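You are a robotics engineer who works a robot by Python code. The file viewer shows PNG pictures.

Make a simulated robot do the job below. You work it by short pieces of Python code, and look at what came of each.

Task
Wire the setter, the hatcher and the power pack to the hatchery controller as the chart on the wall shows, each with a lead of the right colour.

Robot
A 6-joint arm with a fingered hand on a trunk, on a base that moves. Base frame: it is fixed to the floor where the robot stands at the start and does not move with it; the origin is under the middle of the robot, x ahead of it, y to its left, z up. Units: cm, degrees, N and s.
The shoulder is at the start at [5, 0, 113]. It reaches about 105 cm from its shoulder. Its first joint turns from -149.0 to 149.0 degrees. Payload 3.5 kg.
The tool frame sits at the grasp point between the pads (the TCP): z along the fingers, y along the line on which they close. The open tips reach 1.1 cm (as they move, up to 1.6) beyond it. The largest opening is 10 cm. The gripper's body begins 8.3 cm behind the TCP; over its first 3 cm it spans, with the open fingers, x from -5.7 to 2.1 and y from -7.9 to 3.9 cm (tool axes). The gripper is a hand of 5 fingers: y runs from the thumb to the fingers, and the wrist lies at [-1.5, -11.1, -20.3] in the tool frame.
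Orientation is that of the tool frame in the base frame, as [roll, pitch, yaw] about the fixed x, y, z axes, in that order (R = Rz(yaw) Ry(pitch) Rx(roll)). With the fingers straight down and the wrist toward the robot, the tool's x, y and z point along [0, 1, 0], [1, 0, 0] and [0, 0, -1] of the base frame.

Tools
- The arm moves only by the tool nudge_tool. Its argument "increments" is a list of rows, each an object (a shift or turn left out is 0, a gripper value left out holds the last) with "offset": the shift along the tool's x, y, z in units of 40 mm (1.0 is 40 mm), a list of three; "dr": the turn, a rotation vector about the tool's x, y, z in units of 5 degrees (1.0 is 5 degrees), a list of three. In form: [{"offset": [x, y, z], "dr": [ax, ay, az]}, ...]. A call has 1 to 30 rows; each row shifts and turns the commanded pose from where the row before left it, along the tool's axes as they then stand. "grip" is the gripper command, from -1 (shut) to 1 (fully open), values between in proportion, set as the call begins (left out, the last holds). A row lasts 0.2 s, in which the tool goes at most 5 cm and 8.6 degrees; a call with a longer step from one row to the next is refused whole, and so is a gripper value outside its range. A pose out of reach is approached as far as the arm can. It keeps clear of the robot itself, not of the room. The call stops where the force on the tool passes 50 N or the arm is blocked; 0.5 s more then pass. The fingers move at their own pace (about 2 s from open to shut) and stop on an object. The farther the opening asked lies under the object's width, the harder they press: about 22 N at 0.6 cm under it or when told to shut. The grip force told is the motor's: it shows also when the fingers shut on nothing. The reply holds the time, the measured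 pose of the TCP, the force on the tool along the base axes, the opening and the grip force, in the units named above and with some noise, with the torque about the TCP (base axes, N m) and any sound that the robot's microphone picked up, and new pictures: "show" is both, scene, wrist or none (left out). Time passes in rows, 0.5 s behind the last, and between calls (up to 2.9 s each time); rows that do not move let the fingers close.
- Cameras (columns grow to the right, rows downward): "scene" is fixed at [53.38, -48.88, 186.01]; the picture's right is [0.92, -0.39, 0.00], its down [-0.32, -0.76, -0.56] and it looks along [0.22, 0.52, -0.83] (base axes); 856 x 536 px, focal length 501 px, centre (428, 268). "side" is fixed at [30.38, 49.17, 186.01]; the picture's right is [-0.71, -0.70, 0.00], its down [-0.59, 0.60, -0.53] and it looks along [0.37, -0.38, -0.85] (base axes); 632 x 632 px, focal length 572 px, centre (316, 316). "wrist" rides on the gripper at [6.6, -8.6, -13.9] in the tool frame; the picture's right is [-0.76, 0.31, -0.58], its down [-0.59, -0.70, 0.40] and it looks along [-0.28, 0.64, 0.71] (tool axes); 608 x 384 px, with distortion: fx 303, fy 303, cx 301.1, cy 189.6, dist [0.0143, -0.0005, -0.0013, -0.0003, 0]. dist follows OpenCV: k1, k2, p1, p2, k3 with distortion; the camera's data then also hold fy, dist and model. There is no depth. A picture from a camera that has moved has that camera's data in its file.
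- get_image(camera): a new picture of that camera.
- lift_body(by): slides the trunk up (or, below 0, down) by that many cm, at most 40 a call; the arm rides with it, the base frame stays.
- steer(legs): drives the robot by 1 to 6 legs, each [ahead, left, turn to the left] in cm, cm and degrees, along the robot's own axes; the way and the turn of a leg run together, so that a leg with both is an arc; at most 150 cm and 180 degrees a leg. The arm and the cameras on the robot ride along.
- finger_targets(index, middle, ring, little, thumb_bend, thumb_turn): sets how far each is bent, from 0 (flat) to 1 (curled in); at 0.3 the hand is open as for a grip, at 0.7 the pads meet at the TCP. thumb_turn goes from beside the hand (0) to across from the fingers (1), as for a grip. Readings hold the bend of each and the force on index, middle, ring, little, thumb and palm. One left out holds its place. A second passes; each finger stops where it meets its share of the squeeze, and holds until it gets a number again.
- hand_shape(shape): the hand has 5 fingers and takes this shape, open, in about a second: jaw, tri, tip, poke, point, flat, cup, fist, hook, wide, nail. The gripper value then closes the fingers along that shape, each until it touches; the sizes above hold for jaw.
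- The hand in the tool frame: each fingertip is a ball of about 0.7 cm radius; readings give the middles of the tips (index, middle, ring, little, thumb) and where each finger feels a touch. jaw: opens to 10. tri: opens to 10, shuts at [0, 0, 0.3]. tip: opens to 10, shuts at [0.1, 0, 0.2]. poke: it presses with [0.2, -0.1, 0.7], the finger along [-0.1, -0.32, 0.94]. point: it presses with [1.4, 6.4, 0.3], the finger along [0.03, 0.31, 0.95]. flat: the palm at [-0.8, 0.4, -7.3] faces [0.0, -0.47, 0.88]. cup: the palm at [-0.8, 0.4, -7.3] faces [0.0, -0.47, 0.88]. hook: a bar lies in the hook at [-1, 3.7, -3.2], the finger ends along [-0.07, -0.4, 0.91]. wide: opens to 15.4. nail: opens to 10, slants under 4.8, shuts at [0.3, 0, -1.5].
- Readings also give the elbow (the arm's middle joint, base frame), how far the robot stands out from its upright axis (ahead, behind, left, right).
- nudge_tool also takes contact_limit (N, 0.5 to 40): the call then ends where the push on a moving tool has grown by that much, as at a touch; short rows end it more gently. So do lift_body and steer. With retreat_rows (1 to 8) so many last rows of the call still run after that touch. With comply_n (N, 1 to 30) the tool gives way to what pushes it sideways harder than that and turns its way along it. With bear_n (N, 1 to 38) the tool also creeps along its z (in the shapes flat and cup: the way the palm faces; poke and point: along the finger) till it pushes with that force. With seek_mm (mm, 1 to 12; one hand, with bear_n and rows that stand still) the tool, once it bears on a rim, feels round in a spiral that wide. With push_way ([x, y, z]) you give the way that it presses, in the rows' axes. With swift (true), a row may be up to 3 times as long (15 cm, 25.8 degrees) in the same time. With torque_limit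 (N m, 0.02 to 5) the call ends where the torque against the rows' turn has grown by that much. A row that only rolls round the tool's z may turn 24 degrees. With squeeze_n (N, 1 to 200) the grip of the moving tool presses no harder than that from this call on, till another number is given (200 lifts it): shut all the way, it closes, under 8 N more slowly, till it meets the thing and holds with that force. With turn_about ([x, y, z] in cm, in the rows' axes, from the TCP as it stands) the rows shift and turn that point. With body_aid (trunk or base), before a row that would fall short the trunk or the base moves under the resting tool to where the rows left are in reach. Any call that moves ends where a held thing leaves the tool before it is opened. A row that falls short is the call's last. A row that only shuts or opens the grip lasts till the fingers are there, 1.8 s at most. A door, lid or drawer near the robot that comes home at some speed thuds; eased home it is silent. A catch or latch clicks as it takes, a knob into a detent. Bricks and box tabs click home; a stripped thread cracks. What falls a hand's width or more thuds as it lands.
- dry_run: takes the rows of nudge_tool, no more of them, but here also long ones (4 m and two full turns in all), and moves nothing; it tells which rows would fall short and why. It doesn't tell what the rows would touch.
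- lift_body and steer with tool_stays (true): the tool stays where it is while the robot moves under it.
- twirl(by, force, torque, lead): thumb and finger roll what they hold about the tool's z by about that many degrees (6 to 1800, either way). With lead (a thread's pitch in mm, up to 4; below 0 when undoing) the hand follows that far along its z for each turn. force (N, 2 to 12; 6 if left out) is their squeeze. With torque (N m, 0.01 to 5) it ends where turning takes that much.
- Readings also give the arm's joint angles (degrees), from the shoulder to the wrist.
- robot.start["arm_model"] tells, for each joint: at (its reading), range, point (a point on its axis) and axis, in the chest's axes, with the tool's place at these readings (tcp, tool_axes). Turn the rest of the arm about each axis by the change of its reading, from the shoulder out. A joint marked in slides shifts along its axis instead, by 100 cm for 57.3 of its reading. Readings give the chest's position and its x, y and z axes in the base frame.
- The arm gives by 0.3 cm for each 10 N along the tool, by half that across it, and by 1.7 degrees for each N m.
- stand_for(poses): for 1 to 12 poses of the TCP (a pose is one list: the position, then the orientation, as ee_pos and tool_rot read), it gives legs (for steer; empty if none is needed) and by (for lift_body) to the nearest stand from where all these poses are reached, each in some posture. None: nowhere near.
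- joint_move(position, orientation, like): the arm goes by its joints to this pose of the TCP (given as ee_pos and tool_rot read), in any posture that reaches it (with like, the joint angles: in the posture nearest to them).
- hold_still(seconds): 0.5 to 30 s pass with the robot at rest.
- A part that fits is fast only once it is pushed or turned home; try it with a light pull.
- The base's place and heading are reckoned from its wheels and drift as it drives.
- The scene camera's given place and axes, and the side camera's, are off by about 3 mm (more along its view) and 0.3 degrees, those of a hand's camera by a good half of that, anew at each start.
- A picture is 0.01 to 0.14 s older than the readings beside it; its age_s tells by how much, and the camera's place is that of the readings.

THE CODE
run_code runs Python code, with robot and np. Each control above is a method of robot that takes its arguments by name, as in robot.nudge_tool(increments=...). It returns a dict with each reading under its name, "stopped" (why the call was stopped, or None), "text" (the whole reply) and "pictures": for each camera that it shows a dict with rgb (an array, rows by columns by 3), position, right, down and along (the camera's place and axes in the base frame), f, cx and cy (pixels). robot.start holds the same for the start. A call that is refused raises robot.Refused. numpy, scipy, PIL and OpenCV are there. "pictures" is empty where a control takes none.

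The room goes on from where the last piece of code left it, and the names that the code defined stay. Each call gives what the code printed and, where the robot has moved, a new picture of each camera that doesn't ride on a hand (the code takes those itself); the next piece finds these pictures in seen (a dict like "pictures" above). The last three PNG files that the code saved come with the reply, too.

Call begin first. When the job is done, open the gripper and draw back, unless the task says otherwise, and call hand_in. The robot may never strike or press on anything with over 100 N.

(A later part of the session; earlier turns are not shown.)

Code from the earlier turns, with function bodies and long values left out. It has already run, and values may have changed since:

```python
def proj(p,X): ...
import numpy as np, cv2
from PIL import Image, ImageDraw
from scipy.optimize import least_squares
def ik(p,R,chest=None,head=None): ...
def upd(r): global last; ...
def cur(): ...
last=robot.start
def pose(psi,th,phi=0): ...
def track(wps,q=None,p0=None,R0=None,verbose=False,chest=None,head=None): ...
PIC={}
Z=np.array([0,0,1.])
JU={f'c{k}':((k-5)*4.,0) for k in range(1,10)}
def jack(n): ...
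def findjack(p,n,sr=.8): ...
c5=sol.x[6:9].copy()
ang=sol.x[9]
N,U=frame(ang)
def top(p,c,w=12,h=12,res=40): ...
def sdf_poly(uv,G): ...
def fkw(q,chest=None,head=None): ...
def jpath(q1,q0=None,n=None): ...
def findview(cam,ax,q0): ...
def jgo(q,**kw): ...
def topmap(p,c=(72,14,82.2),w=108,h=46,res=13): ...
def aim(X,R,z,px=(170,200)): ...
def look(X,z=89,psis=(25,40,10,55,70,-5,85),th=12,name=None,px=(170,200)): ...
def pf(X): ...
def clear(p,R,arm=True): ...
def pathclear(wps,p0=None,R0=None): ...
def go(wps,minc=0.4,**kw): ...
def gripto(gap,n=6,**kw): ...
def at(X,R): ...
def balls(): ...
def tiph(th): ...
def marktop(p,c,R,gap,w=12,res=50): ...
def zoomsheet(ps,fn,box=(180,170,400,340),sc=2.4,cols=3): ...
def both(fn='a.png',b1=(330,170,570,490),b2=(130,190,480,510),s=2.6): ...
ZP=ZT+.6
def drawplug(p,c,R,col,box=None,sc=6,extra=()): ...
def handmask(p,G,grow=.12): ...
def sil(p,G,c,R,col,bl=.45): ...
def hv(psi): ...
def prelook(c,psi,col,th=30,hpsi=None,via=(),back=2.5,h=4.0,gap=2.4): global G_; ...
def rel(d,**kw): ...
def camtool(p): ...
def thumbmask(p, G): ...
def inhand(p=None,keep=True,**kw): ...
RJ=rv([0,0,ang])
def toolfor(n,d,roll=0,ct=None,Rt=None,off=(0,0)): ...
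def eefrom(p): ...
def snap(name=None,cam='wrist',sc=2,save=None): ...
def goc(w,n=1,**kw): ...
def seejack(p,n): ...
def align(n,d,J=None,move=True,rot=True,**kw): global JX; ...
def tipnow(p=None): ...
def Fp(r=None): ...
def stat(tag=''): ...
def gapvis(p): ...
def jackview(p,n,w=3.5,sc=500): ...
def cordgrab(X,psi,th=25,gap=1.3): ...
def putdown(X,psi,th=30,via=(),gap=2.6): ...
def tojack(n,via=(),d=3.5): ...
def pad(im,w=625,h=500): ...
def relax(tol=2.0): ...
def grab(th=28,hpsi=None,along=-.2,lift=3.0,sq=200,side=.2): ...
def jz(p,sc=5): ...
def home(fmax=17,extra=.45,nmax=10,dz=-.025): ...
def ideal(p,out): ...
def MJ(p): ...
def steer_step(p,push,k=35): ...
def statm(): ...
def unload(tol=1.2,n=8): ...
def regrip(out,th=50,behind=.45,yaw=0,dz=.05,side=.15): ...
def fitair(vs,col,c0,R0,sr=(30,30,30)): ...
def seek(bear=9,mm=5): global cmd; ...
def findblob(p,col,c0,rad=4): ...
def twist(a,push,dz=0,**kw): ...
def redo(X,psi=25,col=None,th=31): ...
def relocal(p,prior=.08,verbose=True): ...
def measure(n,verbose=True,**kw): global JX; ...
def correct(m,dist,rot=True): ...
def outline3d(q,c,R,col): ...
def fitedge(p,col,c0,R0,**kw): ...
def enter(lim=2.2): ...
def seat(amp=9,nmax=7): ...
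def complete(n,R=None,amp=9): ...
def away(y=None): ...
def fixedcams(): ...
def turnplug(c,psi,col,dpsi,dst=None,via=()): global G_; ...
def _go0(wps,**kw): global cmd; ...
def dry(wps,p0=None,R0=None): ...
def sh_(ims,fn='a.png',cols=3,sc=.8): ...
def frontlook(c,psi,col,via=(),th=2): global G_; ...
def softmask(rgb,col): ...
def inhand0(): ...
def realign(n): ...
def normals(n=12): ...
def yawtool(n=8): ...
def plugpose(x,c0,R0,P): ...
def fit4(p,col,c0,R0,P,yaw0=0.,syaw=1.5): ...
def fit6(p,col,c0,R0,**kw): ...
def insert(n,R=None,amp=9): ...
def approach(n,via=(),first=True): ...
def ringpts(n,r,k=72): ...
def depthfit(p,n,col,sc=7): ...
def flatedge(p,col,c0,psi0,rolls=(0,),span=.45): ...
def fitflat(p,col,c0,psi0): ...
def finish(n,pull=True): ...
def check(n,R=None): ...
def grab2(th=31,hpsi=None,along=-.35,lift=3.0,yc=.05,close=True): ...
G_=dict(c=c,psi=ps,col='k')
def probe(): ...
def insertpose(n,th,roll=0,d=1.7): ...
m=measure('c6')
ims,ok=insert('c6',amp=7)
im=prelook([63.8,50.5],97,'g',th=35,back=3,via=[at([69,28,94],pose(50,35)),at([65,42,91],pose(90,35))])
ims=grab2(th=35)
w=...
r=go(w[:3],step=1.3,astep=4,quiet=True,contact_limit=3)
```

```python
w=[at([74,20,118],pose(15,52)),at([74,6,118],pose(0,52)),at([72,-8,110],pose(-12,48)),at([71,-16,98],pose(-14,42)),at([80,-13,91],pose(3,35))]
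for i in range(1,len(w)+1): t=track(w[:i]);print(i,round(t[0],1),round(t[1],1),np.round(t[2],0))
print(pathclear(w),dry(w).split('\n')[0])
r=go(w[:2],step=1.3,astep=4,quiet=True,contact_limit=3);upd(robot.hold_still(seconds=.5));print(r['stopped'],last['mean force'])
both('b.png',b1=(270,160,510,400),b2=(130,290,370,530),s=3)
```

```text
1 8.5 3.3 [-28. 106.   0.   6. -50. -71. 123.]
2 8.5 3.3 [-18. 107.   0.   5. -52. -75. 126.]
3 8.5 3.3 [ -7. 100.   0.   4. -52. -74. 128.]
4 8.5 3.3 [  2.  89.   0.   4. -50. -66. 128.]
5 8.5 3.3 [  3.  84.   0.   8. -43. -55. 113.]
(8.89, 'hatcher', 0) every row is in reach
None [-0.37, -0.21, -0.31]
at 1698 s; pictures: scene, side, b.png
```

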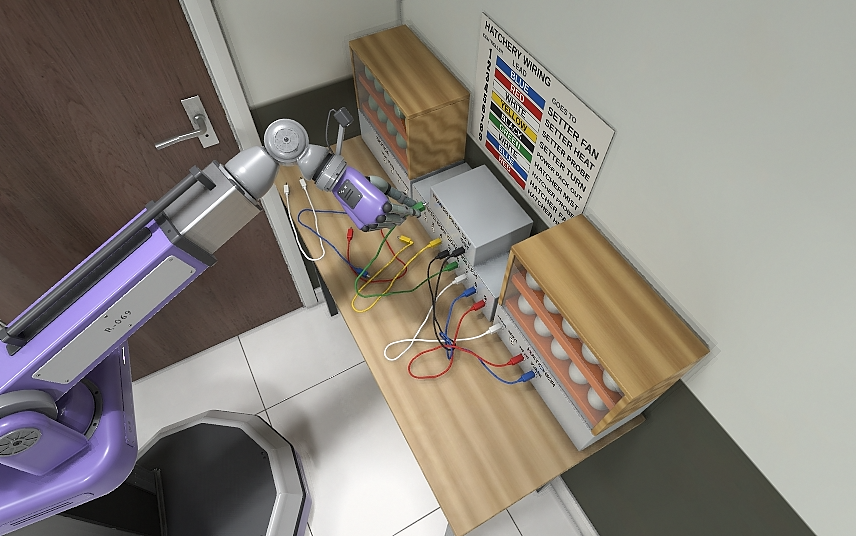

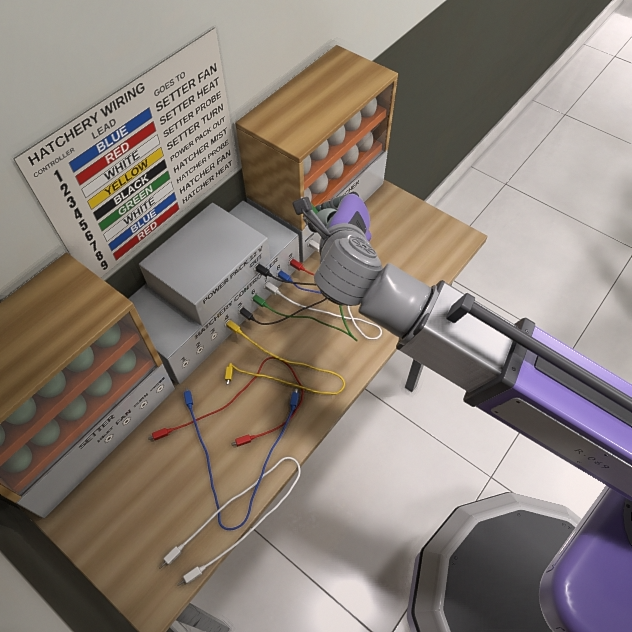

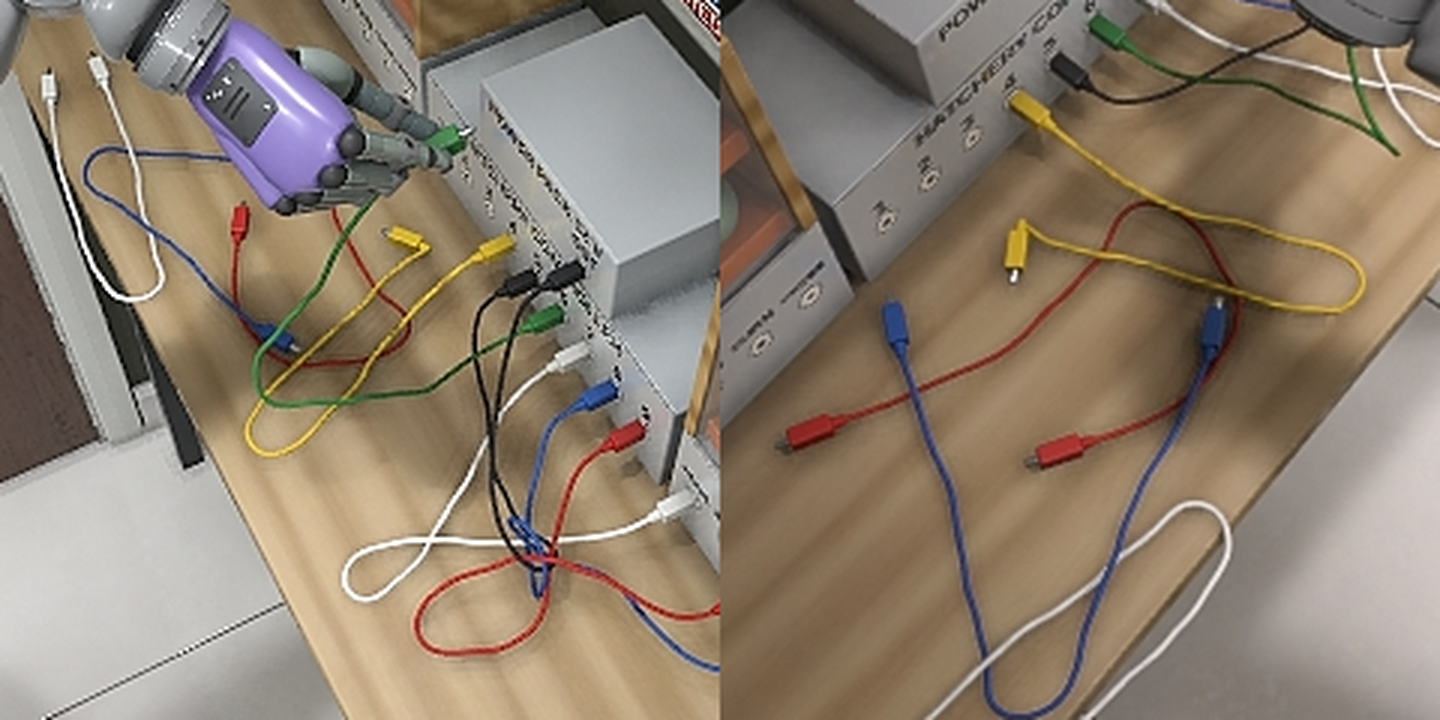

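```python
r=go(w[2:],step=1.3,astep=4,quiet=True,contact_limit=3);upd(robot.hold_still(seconds=.5));print(r['stopped'],last['mean force'])
p=snap();c,Rr,x,err=fit6(p,'g',G_['ct'],G_['Rt']);print(x,err);i0=drawplug(camtool(p),c,Rr,'g')
both('b.png',b1=(340,220,580,460),b2=(200,170,440,410),s=3)
sh_([i0,p],cols=2,sc=1)
```

```text
None [-0.12, 0.17, -0.36]
[ 0.1   0.01 -2.69  5.75] -7.672036285170363
at 1720 s; pictures: scene, side, b.png, a.png
```

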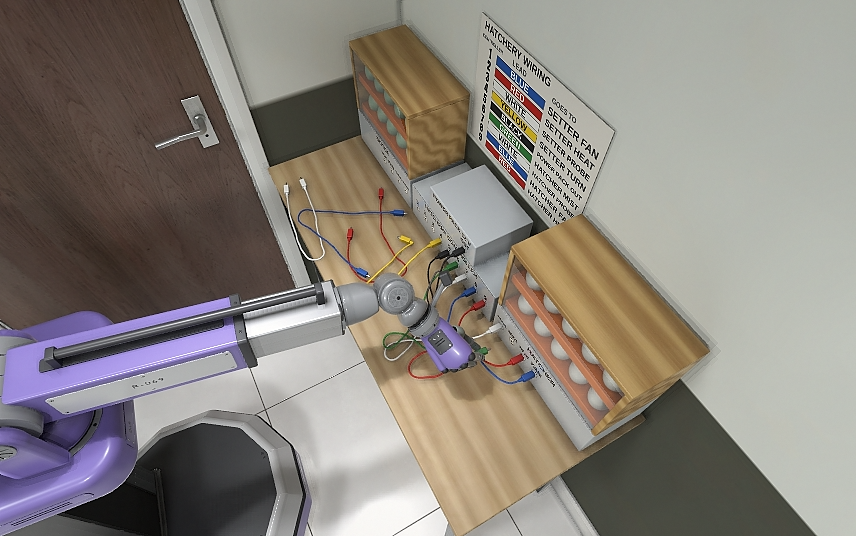

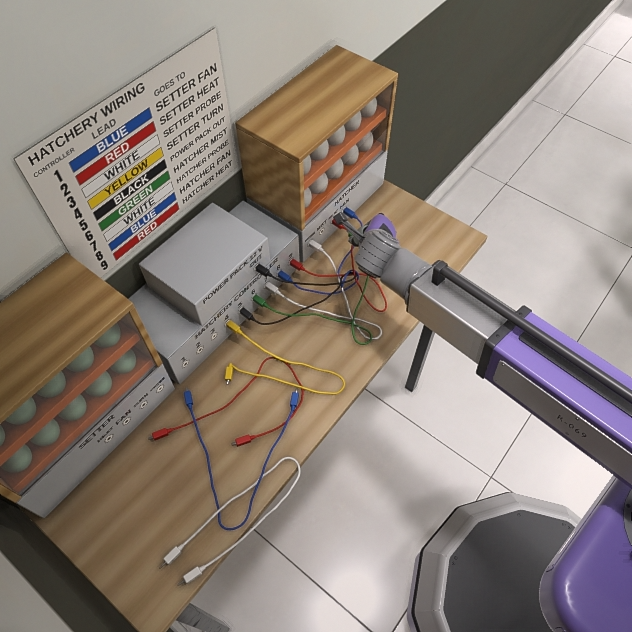

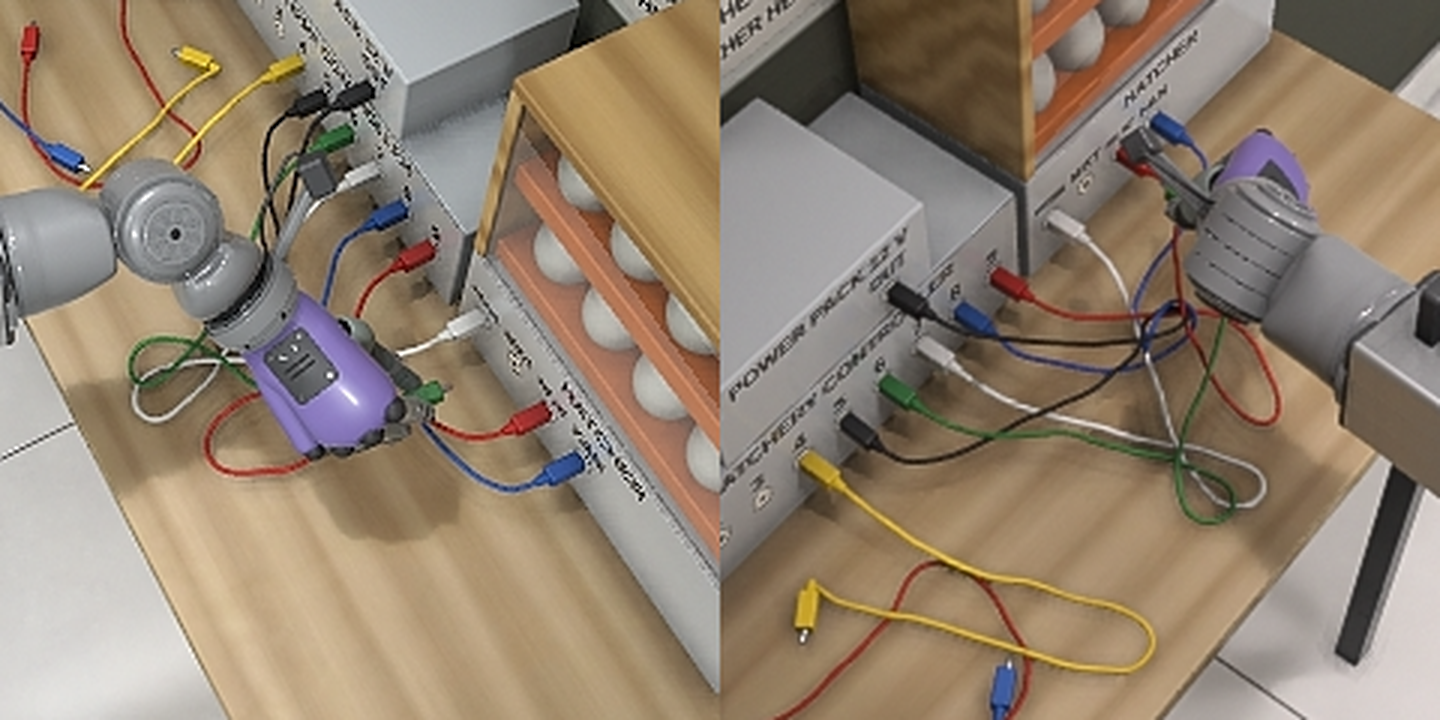

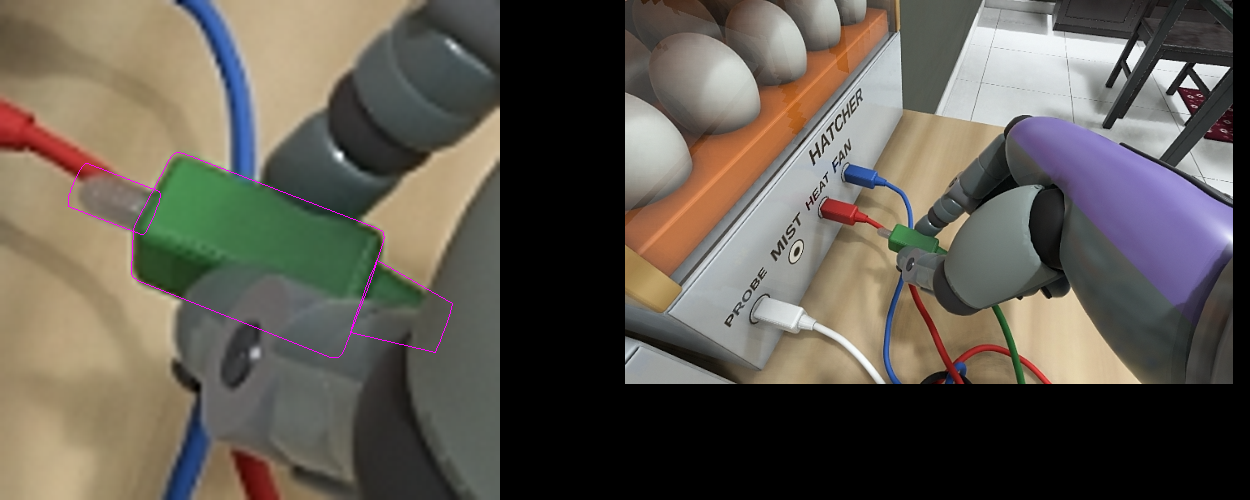

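```python
def measure2(n):
    a=measure(n,False);b=measure(n,False);ax=a[1]+b[1]
    return (a[0]+b[0])/2,ax/np.linalg.norm(ax),(a[2]+b[2])/2,b[3]
def approach(n,via=(),first=True):
    if first: tojack(n,via=via)
    m=measure(n,False);correct(m,1.5);m=measure(n,False);correct(m,.7);i1=m[3]
    for i in range(4):
        m=measure2(n)
        if (np.hypot(m[0]@U,m[0][2])<.09 and m[1]@N>np.cos(np.radians(3.5))) or i==3: break
        correct(m,.55,rot=m[1]@N<np.cos(np.radians(3.5)))
    G_['togo']=m[0]@N;return [i1,m[3]]
v=toolfor('hMIST',2.5,ct=G_['ct'],Rt=pose(0,35).T,off=(0,2.2))
_tj=tojack
def tojack(n,via=(),d=2.6): return _tj(n,via,d)
ims=approach('hMIST',via=[v])
upd(robot.hold_still(seconds=.5));print(last['tool_rot'],last['mean force'],last['finger forces'],clear(*cur()));sh_(ims+[PIC['al']],cols=3,sc=.7)
```

```text
in hand [ 0.21 -0.01  0.62] yaw -0.3 err 0.0036
  go in 2.63 right -0.22 up -0.05 | yaw -1.9 pitch 1.2 | shift [ 0.07  0.03 -2.24  1.44] err -6.560 score 0.89 ybias -0.26
  go in 1.45 right -0.01 up 0.05 | yaw 0.0 pitch -0.1 | shift [ 0.06  0.03 -2.36  1.23] err -6.524 score 0.89 ybias -0.26
  go in 0.71 right 0.04 up -0.04 | yaw 0.2 pitch -0.6 | shift [ 0.06  0.04 -2.27  0.73] err -6.259 score 0.87 ybias -0.27
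  go in 0.71 right 0.04 up -0.04 | yaw 0.2 pitch -0.5 | shift [ 0.06  0.04 -2.22  0.81] err -6.341 score 0.87 ybias -0.27
[-180.0, -33.9, 7.9] [-0.37, -0.06, 0.02] [10.6, 0.0, 0.0, 0.0, 10.6, 0.0] (3.16, 'hatcher', 0)
at 1727 s; pictures: scene, side, a.png
```

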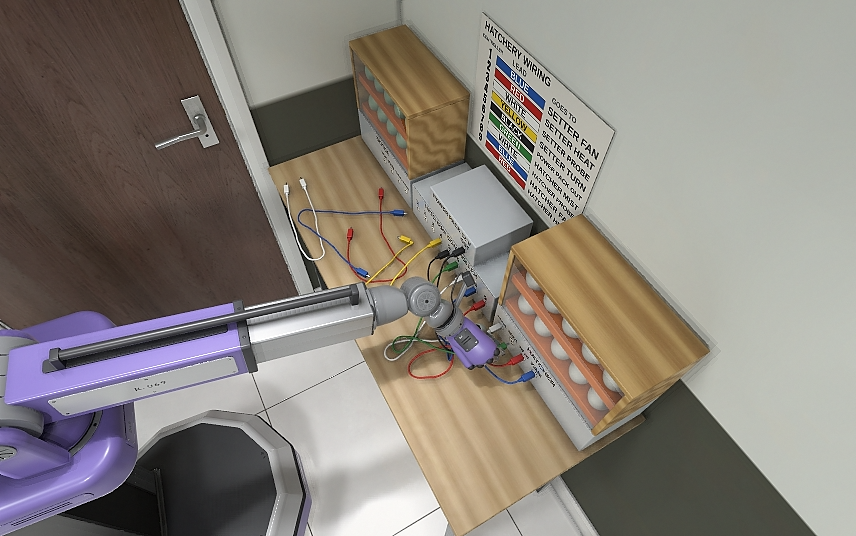

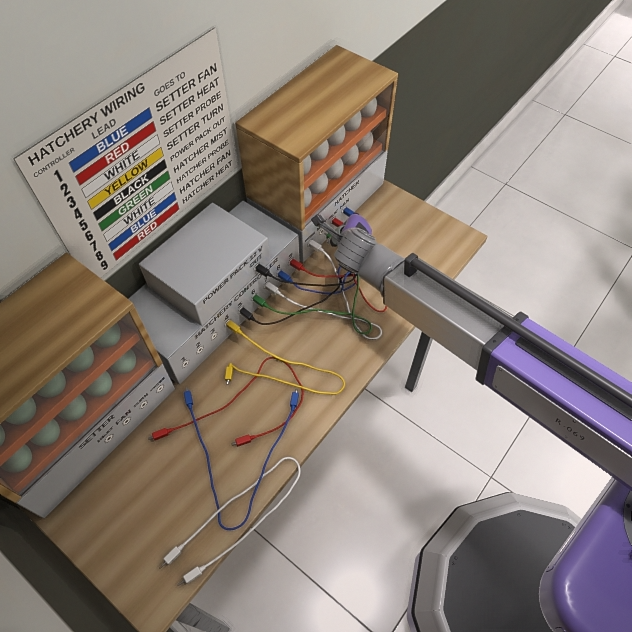

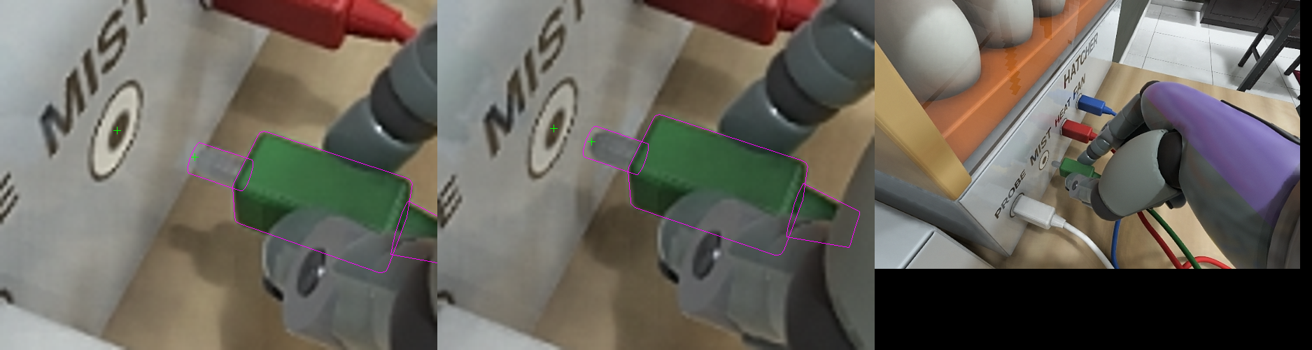

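```python
ims,ok=insert('hMIST',amp=8);print(ok);sh_(ims,cols=3,sc=.7)
```

```text
[stop] stopped in row 14: the force on the tool changed by as much as was ask [-0.3, -0.1, 0.3]
 tip in,right,up [-0.07 -0.1  -0.  ] F [-0.77 -0.12  0.15] ff 7.9 8.6 gap 0.93
 tip in,right,up [ 0.13 -0.12  0.01] F [-1.86  0.41  0.7 ] ff 18.9 19.8 gap 0.86
 tip in,right,up [ 0.3  -0.22  0.04] F [-2.82 -0.67  0.87] ff 20.2 21.5 gap 0.87
 tip in,right,up [ 0.4  -0.11  0.13] F [-5.28 -1.29  0.68] ff 20.4 21.9 gap 0.87
after entry shift (x,y,yaw,pitch) [-0.09 -0.09  0.2  -3.19]
 tip in,right,up [ 0.6  -0.16  0.23] F [-9.18 -1.28  1.24] ff 19.5 21.4 gap 0.84
 tip in,right,up [ 0.93 -0.25  0.12] F [-8.26 -3.28  2.11] ff 18.6 22.1 gap 0.82
 tip in,right,up [ 1.03 -0.22  0.12] F [-10.72  -3.51   2.55] ff 18.5 22.4 gap 0.79
 tip in,right,up [ 1.17 -0.21  0.24] F [-13.54  -3.16   2.52] ff 18.3 21.9 gap 0.79
unloaded [-0.34  0.76  0.73]
pull tip in,right,up [ 0.87 -0.23  0.14] F [1.14 0.16 0.73] ff 9.4 9.0 gap 0.62
again tip in,right,up [ 1.04 -0.19  0.11] F [-3.3  -0.02  0.61] ff 20.5 20.6 gap 0.87
again tip in,right,up [ 1.16 -0.19  0.1 ] F [-7.56  0.21  1.77] ff 20.8 20.7 gap 0.92
again tip in,right,up [ 1.2  -0.17  0.12] F [-9.67 -0.99  1.21] ff 20.4 21.6 gap 0.92
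again tip in,right,up [ 1.12 -0.14  0.14] F [-13.82  -0.91   0.  ] ff 20.6 21.5 gap 0.93
unloaded [-0.54  0.8  -0.11]
hMIST ring shift [-1.8  0.3] -67 gap 0.01 roll 10 yaw,pitch [-0.5 -0.4]
True
at 1766 s; pictures: scene, side, a.png
```

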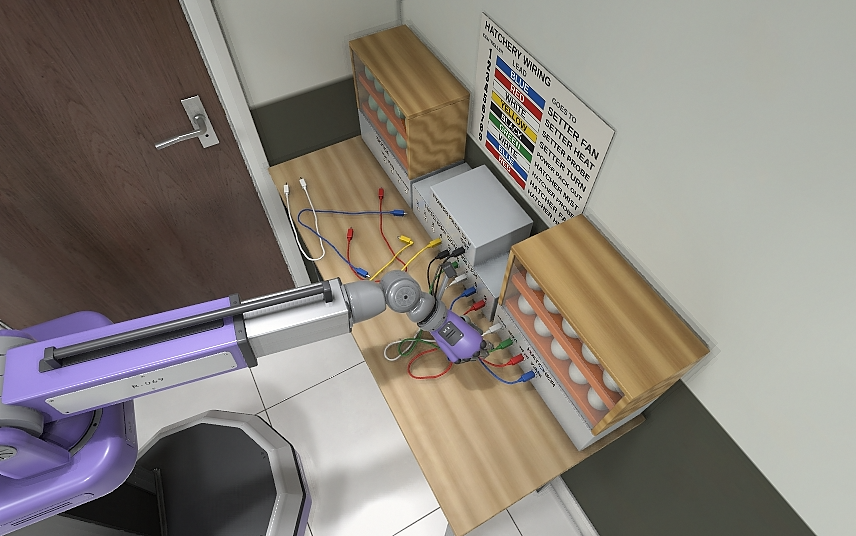

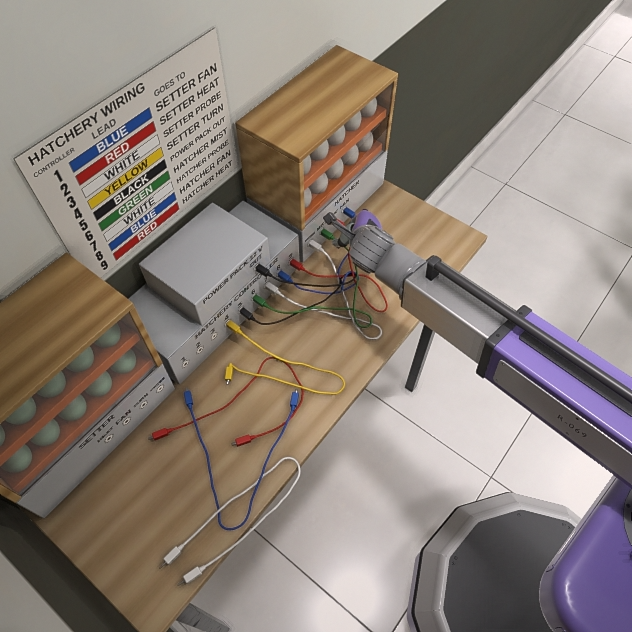

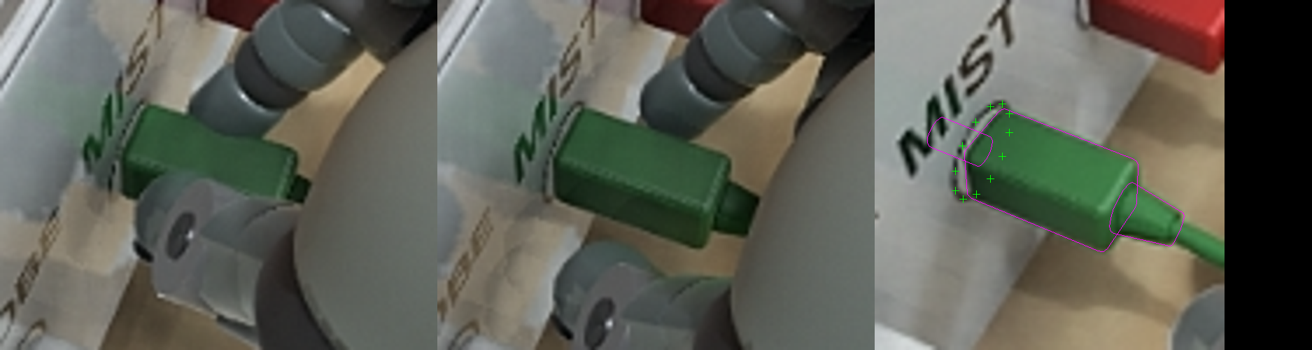

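```python
rel([-6,0,5],step=1.5)
s=snap('ts','scene');a=top(s,(68,36,82.5),w=56,h=32,res=14)
s=snap('td','side');b=top(s,(68,36,82.5),w=56,h=32,res=14)
Image.fromarray(np.hstack([a,b])).save('a.png')
T_={'sHEAT0':insertpose('sHEAT',35,0),'sHEAT9':insertpose('sHEAT',35,9),'sFAN-8':insertpose('sFAN',35,-8),'wL1':at([54.6,53.5,83],pose(76,31)),'wL1pre':at([53.9,50.6,86.7],pose(76,31)),'wL2':at([59.4,53.9,83],pose(90,31)),
 'bL1':at([80.2,34.3,83],pose(-20,36)),'bL2':at([65,19.5,83],pose(-45,25)),'y2':at([78.5,24.5,83],pose(130,31)),'rL1':at([66,31.5,83],pose(70,33)),'rL1pre':at([65,28.7,86.7],pose(70,33)),'rL2':at([78.3,42.7,83],pose(68,35))}
for ch in ((0,0),(0,10),(0,14),(5,6),(9,0),(-4,16)):
    print(ch,{k:(lambda q:(round(q[3],1),round(q[5]),round(q[6])))(ik(*w,chest=np.array([ch[0],ch[1],113.]))[1]) for k,w in T_.items()})
print({k:clear(*w) for k,w in T_.items()})
```

```text
(0, 0) {'sHEAT0': (np.float64(21.9), -86, 145), 'sHEAT9': (np.float64(20.8), -81, 147), 'sFAN-8': (np.float64(21.3), -88, 142), 'wL1': (np.float64(6.2), -40, 95), 'wL1pre': (np.float64(4.2), -42, 91), 'wL2': (np.float64(7.9), -32, 63), 'bL1': (np.float64(20.6), -97, 160), 'bL2': (np.float64(13.1), -111, 170), 'y2': (np.float64(15.1), -67, -37), 'rL1': (np.float64(3.3), -29, 70), 'rL1pre': (np.float64(1.6), -32, 63), 'rL2': (np.float64(12.1), -32, 79)}
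(0, 10) {'sHEAT0': (np.float64(18.1), -82, 142), 'sHEAT9': (np.float64(17.2), -77, 143), 'sFAN-8': (np.float64(17.6), -83, 139), 'wL1': (np.float64(2.1), -35, 87), 'wL1pre': (np.float64(0.2), -37, 82), 'wL2': (np.float64(4.2), -30, 49), 'bL1': (np.float64(17.5), -93, 156), 'bL2': (np.float64(10.7), -106, 163), 'y2': (np.float64(14.9), -73, -43), 'rL1': (np.float64(1.2), -26, 48), 'rL1pre': (np.float64(-0.2), -30, 42), 'rL2': (np.float64(9.6), -29, 65)}
(0, 14) {'sHEAT0': (np.float64(16.7), -80, 141), 'sHEAT9': (np.float64(15.9), -76, 141), 'sFAN-8': (np.float64(16.3), -81, 138), 'wL1': (np.float64(0.6), -32, 83), 'wL1pre': (np.float64(-1.3), -35, 76), 'wL2': (np.float64(3.0), -29, 42), 'bL1': (np.float64(16.4), -91, 155), 'bL2': (np.float64(9.9), -104, 161), 'y2': (np.float64(15.0), -75, -45), 'rL1': (np.float64(0.7), -26, 38), 'rL1pre': (np.float64(-0.6), -31, 33), 'rL2': (np.float64(8.8), -28, 58)}
(5, 6) {'sHEAT0': (np.float64(17.4), -85, 145), 'sHEAT9': (np.float64(16.4), -81, 147), 'sFAN-8': (np.float64(16.9), -87, 142), 'wL1': (np.float64(1.8), -39, 97), 'wL1pre': (np.float64(-0.2), -41, 92), 'wL2': (np.float64(3.5), -30, 62), 'bL1': (np.float64(16.4), -96, 160), 'bL2': (np.float64(9.0), -109, 168), 'y2': (np.float64(12.0), -70, -41), 'rL1': (np.float64(-0.6), -26, 63), 'rL1pre': (np.float64(-2.3), -29, 55), 'rL2': (np.float64(8.0), -30, 75)}
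(9, 0) {'sHEAT0': (np.float64(18.3), -89, 148), 'sHEAT9': (np.float64(17.2), -84, 150), 'sFAN-8': (np.float64(17.7), -92, 145), 'wL1': (np.float64(3.3), -44, 105), 'wL1pre': (np.float64(1.2), -46, 101), 'wL2': (np.float64(4.4), -33, 75), 'bL1': (np.float64(16.7), -100, 163), 'bL2': (np.float64(8.8), -112, 174), 'y2': (np.float64(10.1), -65, -38), 'rL1': (np.float64(-1.1), -29, 81), 'rL1pre': (np.float64(-2.9), -31, 74), 'rL2': (np.float64(7.9), -33, 87)}
(-4, 16) {'sHEAT0': (np.float64(17.9), -78, 139), 'sHEAT9': (np.float64(17.1), -74, 139), 'sFAN-8': (np.float64(17.5), -79, 136), 'wL1': (np.float64(1.6), -31, 74), 'wL1pre': (np.float64(-0.1), -34, 68), 'wL2': (np.float64(4.3), -30, 34), 'bL1': (np.float64(17.9), -89, 153), 'bL2': (np.float64(11.7), -103, 158), 'y2': (np.float64(17.3), -76, -45), 'rL1': (np.float64(2.7), -28, 32), 'rL1pre': (np.float64(1.4), -32, 28), 'rL2': (np.float64(10.5), -29, 52)}
{'sHEAT0': (1.3, 'lwall', 16), 'sHEAT9': (1.71, 'setter', 0), 'sFAN-8': (1.71, 'setter', 0), 'wL1': (1.49, 'table', 10), 'wL1pre': (3.32, 'handle', 17), 'wL2': (1.49, 'table', 10), 'bL1': (0.62, 'setter', 17), 'bL2': (1.61, 'table', 10), 'y2': (-1.1, 'ctrl', 8), 'rL1': (1.44, 'table', 10), 'rL1pre': (5.14, 'table', 10), 'rL2': (1.4, 'table', 10)}
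at 1768 s; pictures: scene, side, a.png
```

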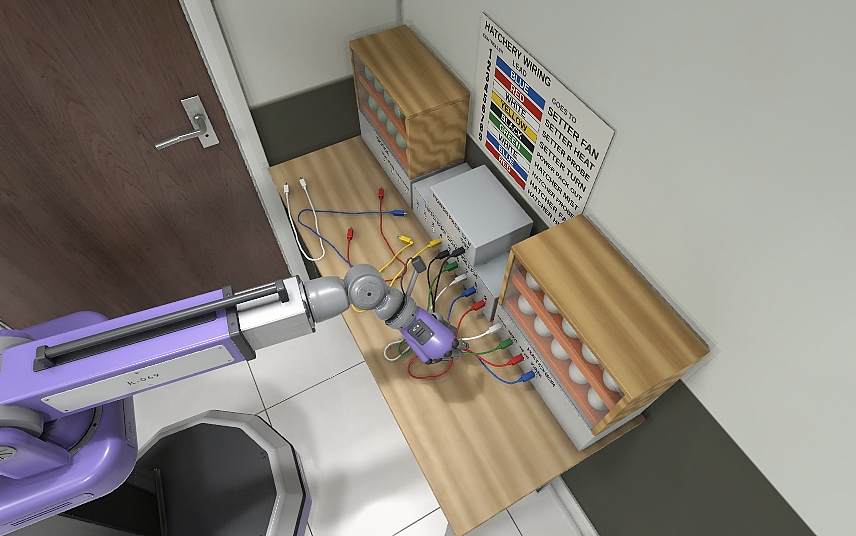

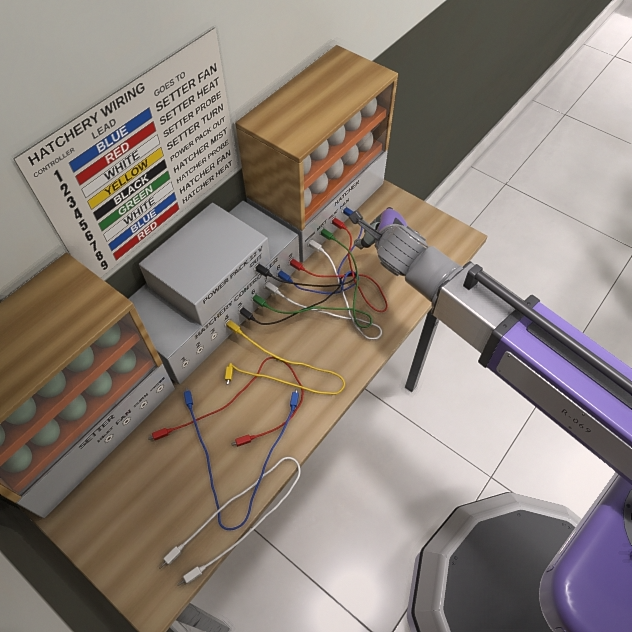

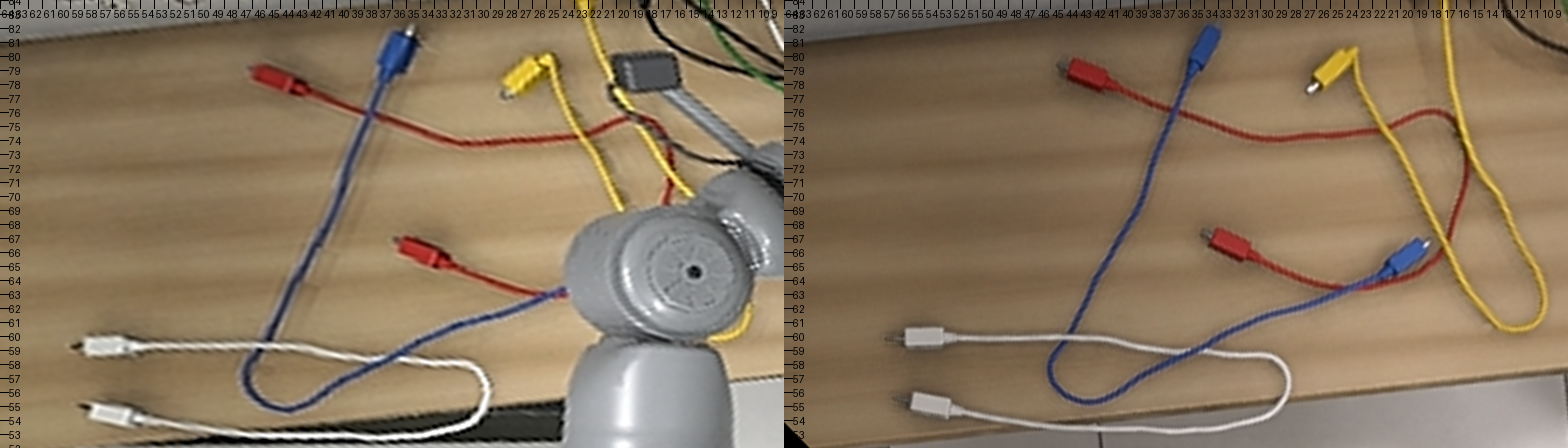

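```python
go([at([70,-8,104],pose(10,25)),at([66,5,104],pose(20,15))],quiet=True);upd(robot.hold_still(seconds=.5));pA=snap('bA')
print(last['stands out'],last['robot x, y, heading'],last['chest position'])
r=robot.steer(legs=[[-3,15,0]]);upd(r);cmd=None;print(r['text'])
upd(robot.hold_still(seconds=1));pB=snap('bB',save='a.png');print(last['text'])
```

```text
[67.4, 31.0, 31.0, 31.0] [0.01, -0.32, 0.3] [0.06, 0.13, 113.0]
time_s: 1772.5
ee_pos: [62.91, 20.05, 104.25]
tool_rot: [-179.8, -15.2, 19.5]
contact_force: [0.1, 0.2, -0.2]
moment: [0.0, -0.02, -0.02]
finger_gap: 2.28
gripper_force: 0.1
shape: tip
bend: [0.59, 0.91, 0.94, 0.96, 0.6, 1.0]
finger forces: [0.0, 0.0, 0.0, 0.0, 0.0, 0.0]
fingertips: [[0.04, 1.81, 0.39], [-0.86, -1.2, -3.36], [-2.45, -1.77, -4.12], [-3.32, -1.59, -4.88], [0.01, -1.9, 0.3]]
joint angles: [-14.4, 101.4, 0.0, 3.0, -35.4, -83.9, 88.2]
elbow: [43.26, 25.81, 121.67]
trunk travel left (down, up): [-62.5, 8.5]
robot x, y, heading: [-2.98, 14.99, -0.1]
stands out: [67.4, 33.1, 31.4, 31.6]
chest position: [-3.09, 15.16, 112.99]
chest axes: [[1.0, -0.0015, -0.0006], [0.0015, 1.0, -0.0011], [0.0006, 0.0011, 1.0]]
time_s: 1773.5
ee_pos: [62.88, 19.87, 104.16]
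tool_rot: [-179.8, -15.2, 19.5]
contact_force: [-0.2, -0.3, -0.4]
mean force: [-0.03, -0.25, -0.14]
moment: [0.01, 0.02, 0.0]
finger_gap: 2.28
gripper_force: 0.0
shape: tip
bend: [0.59, 0.91, 0.94, 0.96, 0.6, 1.0]
finger forces: [0.1, 0.1, 0.1, 0.1, 0.0, 0.0]
fingertips: [[0.04, 1.81, 0.39], [-0.86, -1.2, -3.36], [-2.45, -1.77, -4.12], [-3.32, -1.59, -4.88], [0.01, -1.9, 0.3]]
joint angles: [-14.4, 101.4, 0.0, 3.0, -35.4, -83.9, 88.1]
elbow: [43.18, 25.54, 121.73]
trunk travel left (down, up): [-62.5, 8.5]
robot x, y, heading: [-2.97, 14.96, -0.1]
stands out: [67.4, 33.1, 31.4, 31.7]
chest position: [-3.07, 15.11, 112.99]
chest axes: [[1.0, -0.0016, -0.0006], [0.0016, 1.0, -0.0009], [0.0006, 0.0009, 1.0]]
at 1773 s; pictures: scene, side, a.png
```

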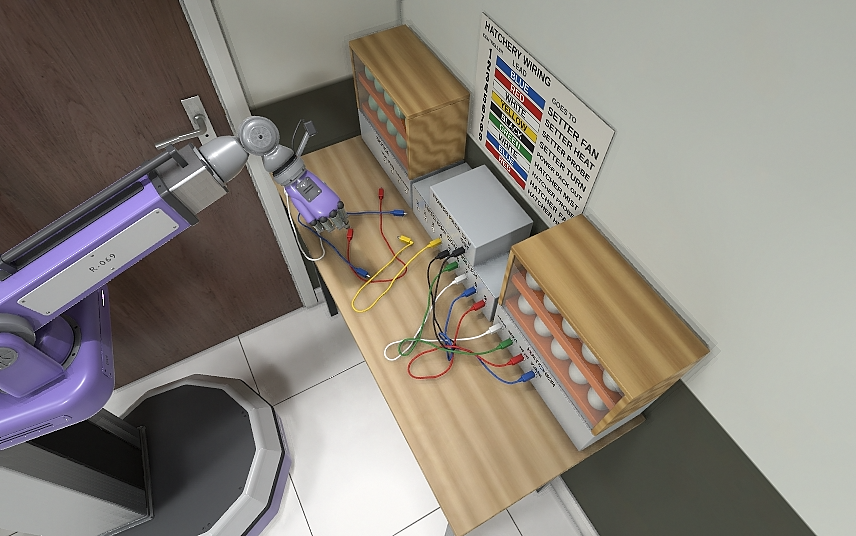

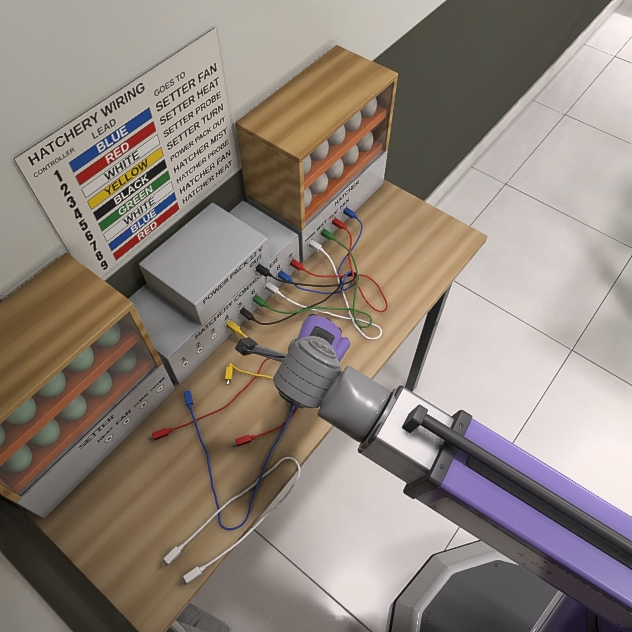

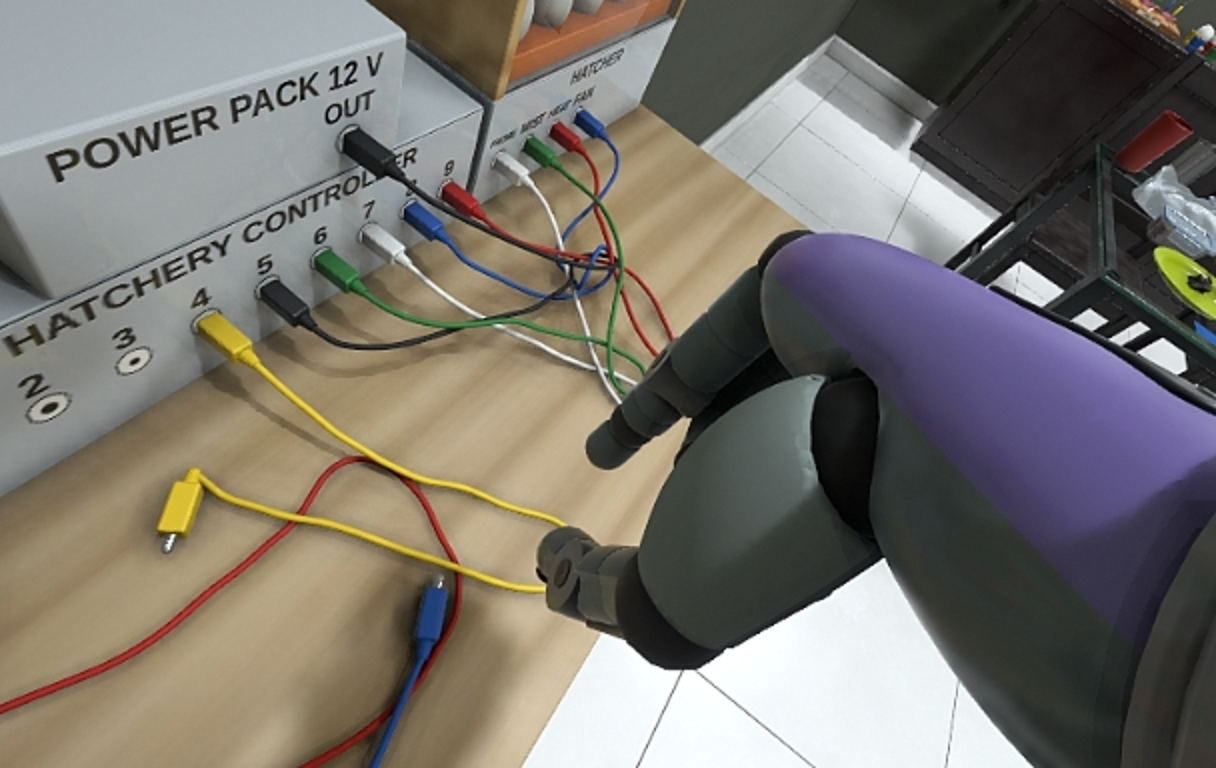

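```python
print(np.round(ik(*cur())[1],1),last['joint angles'])
def repanel(ps,names,sr=1.5):
    global c5,ang,N,U,RJ
    ob=[]
    for p in ps:
        for n in names:
            if handmask(p,proj(p,jack(n)),.9)[0]: continue
            f=findjack(p,n,sr=sr)
            if f and f[1]>.72: ob.append((p,n,f[0]))
    def J(x,n):
        a=np.radians(ang+x[3]);return c5+x[:3]-np.array([-np.sin(a),np.cos(a),0])*JU[n][0]+Z*JU[n][1]
    s=least_squares(lambda x:np.r_[np.concatenate([(proj(p,J(x,n))[0]-uv)/.7 for p,n,uv in ob]),x[2]/.05,x[3]/.4],np.zeros(4),loss='soft_l1')
    print([o[1] for o in ob],'shift',s.x,'res',np.abs(s.fun).max());return s.x
vs=[]
for X,psi in(([70,40,92],45),([71,34,91],75),([70,42,91],20)):
    go(at(X,pose(psi,31)),quiet=True);upd(robot.hold_still(seconds=.8));vs.append(snap())
x=repanel(vs,['c1','c2','c3','sHEAT','sFAN','sTURN','sPROBE']);sh_(vs,cols=3,sc=.7)
for p in vs: repanel([p],['c1','c2','c3','sHEAT','sFAN','sTURN','sPROBE'])
```

```text
[-14.3 101.2   0.    3.2 -35.4 -83.7  88.2] [-14.4, 101.4, 0.0, 3.0, -35.4, -83.9, 88.1]
['c1', 'c2', 'sHEAT', 'sFAN', 'sTURN', 'sPROBE', 'sHEAT', 'sFAN', 'sTURN', 'sPROBE', 'c1', 'c2', 'c3', 'sHEAT', 'sFAN', 'sTURN', 'sPROBE'] shift [ 0.03 -0.    0.01  0.09] res 1.2345956232885718
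['c1', 'c2', 'sHEAT', 'sFAN', 'sTURN', 'sPROBE'] shift [ 0.06  0.03 -0.02  0.13] res 0.36013873002381
['sHEAT', 'sFAN', 'sTURN', 'sPROBE'] shift [-0.11 -0.03 -0.01 -0.03] res 0.20640033026296578
['c1', 'c2', 'c3', 'sHEAT', 'sFAN', 'sTURN', 'sPROBE'] shift [ 0.02 -0.04  0.03 -0.01] res 0.5589745858726711
at 1782 s; pictures: scene, side, a.png
```

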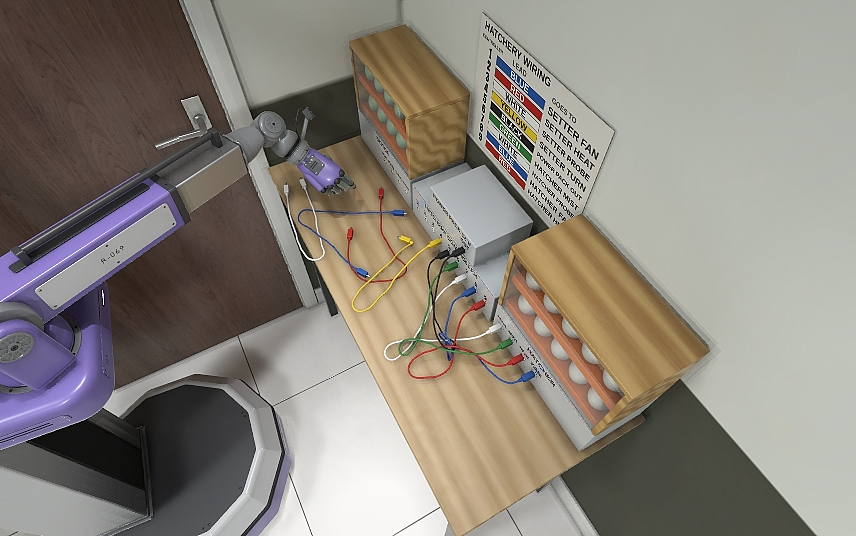

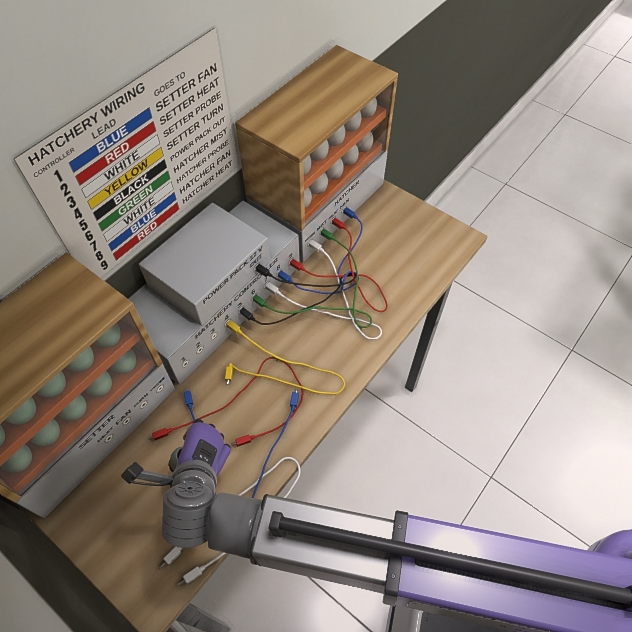

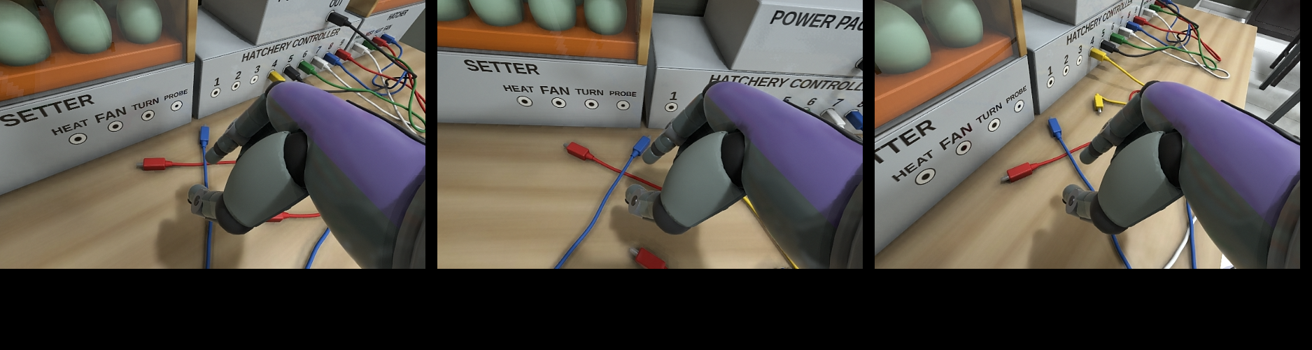

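```python
c=np.array([80.3,34.4,ZP])
for h,th in((-27,40),(-22,38),(-18,38),(-22,41)):
    w=[at(c-hv(h)*3.3+Z*4,pose(h,th)),at(c-hv(-27)*.35+Z*.3,pose(h,th))];t=track(w);print(h,th,round(t[0],1),np.round(t[2],0),pathclear(w),clear(*at(c-hv(-27)*.35+Z*2,pose(h,th))))
im=prelook(c,-27,'b',th=40,hpsi=-21,back=3.3);sh_([im,PIC['pre']],cols=2,sc=1)
```

```text
-27 40 1.4 [-27.  79.   0.  19. -50. -94. 161.] (0.57, 'setter', 17) (0.57, 'setter', 17)
-22 38 3.6 [-27.  79.   0.  18. -50. -90. 157.] (0.96, 'setter', 17) (0.96, 'setter', 17)
-18 38 5.7 [-27.  79.   0.  17. -51. -87. 154.] (1.14, 'table', 6) (1.67, 'setter', 17)
-22 41 4.2 [-27.  79.   0.  18. -52. -89. 159.] (0.78, 'table', 6) (1.71, 'setter', 17)
plug [80.23 34.49 82.68] -30.2 err 0.0086 gap 2.33 [0.04, 1.81, 0.39] [0.01, -2.01, 0.33]
at 1785 s; pictures: scene, side, a.png
```

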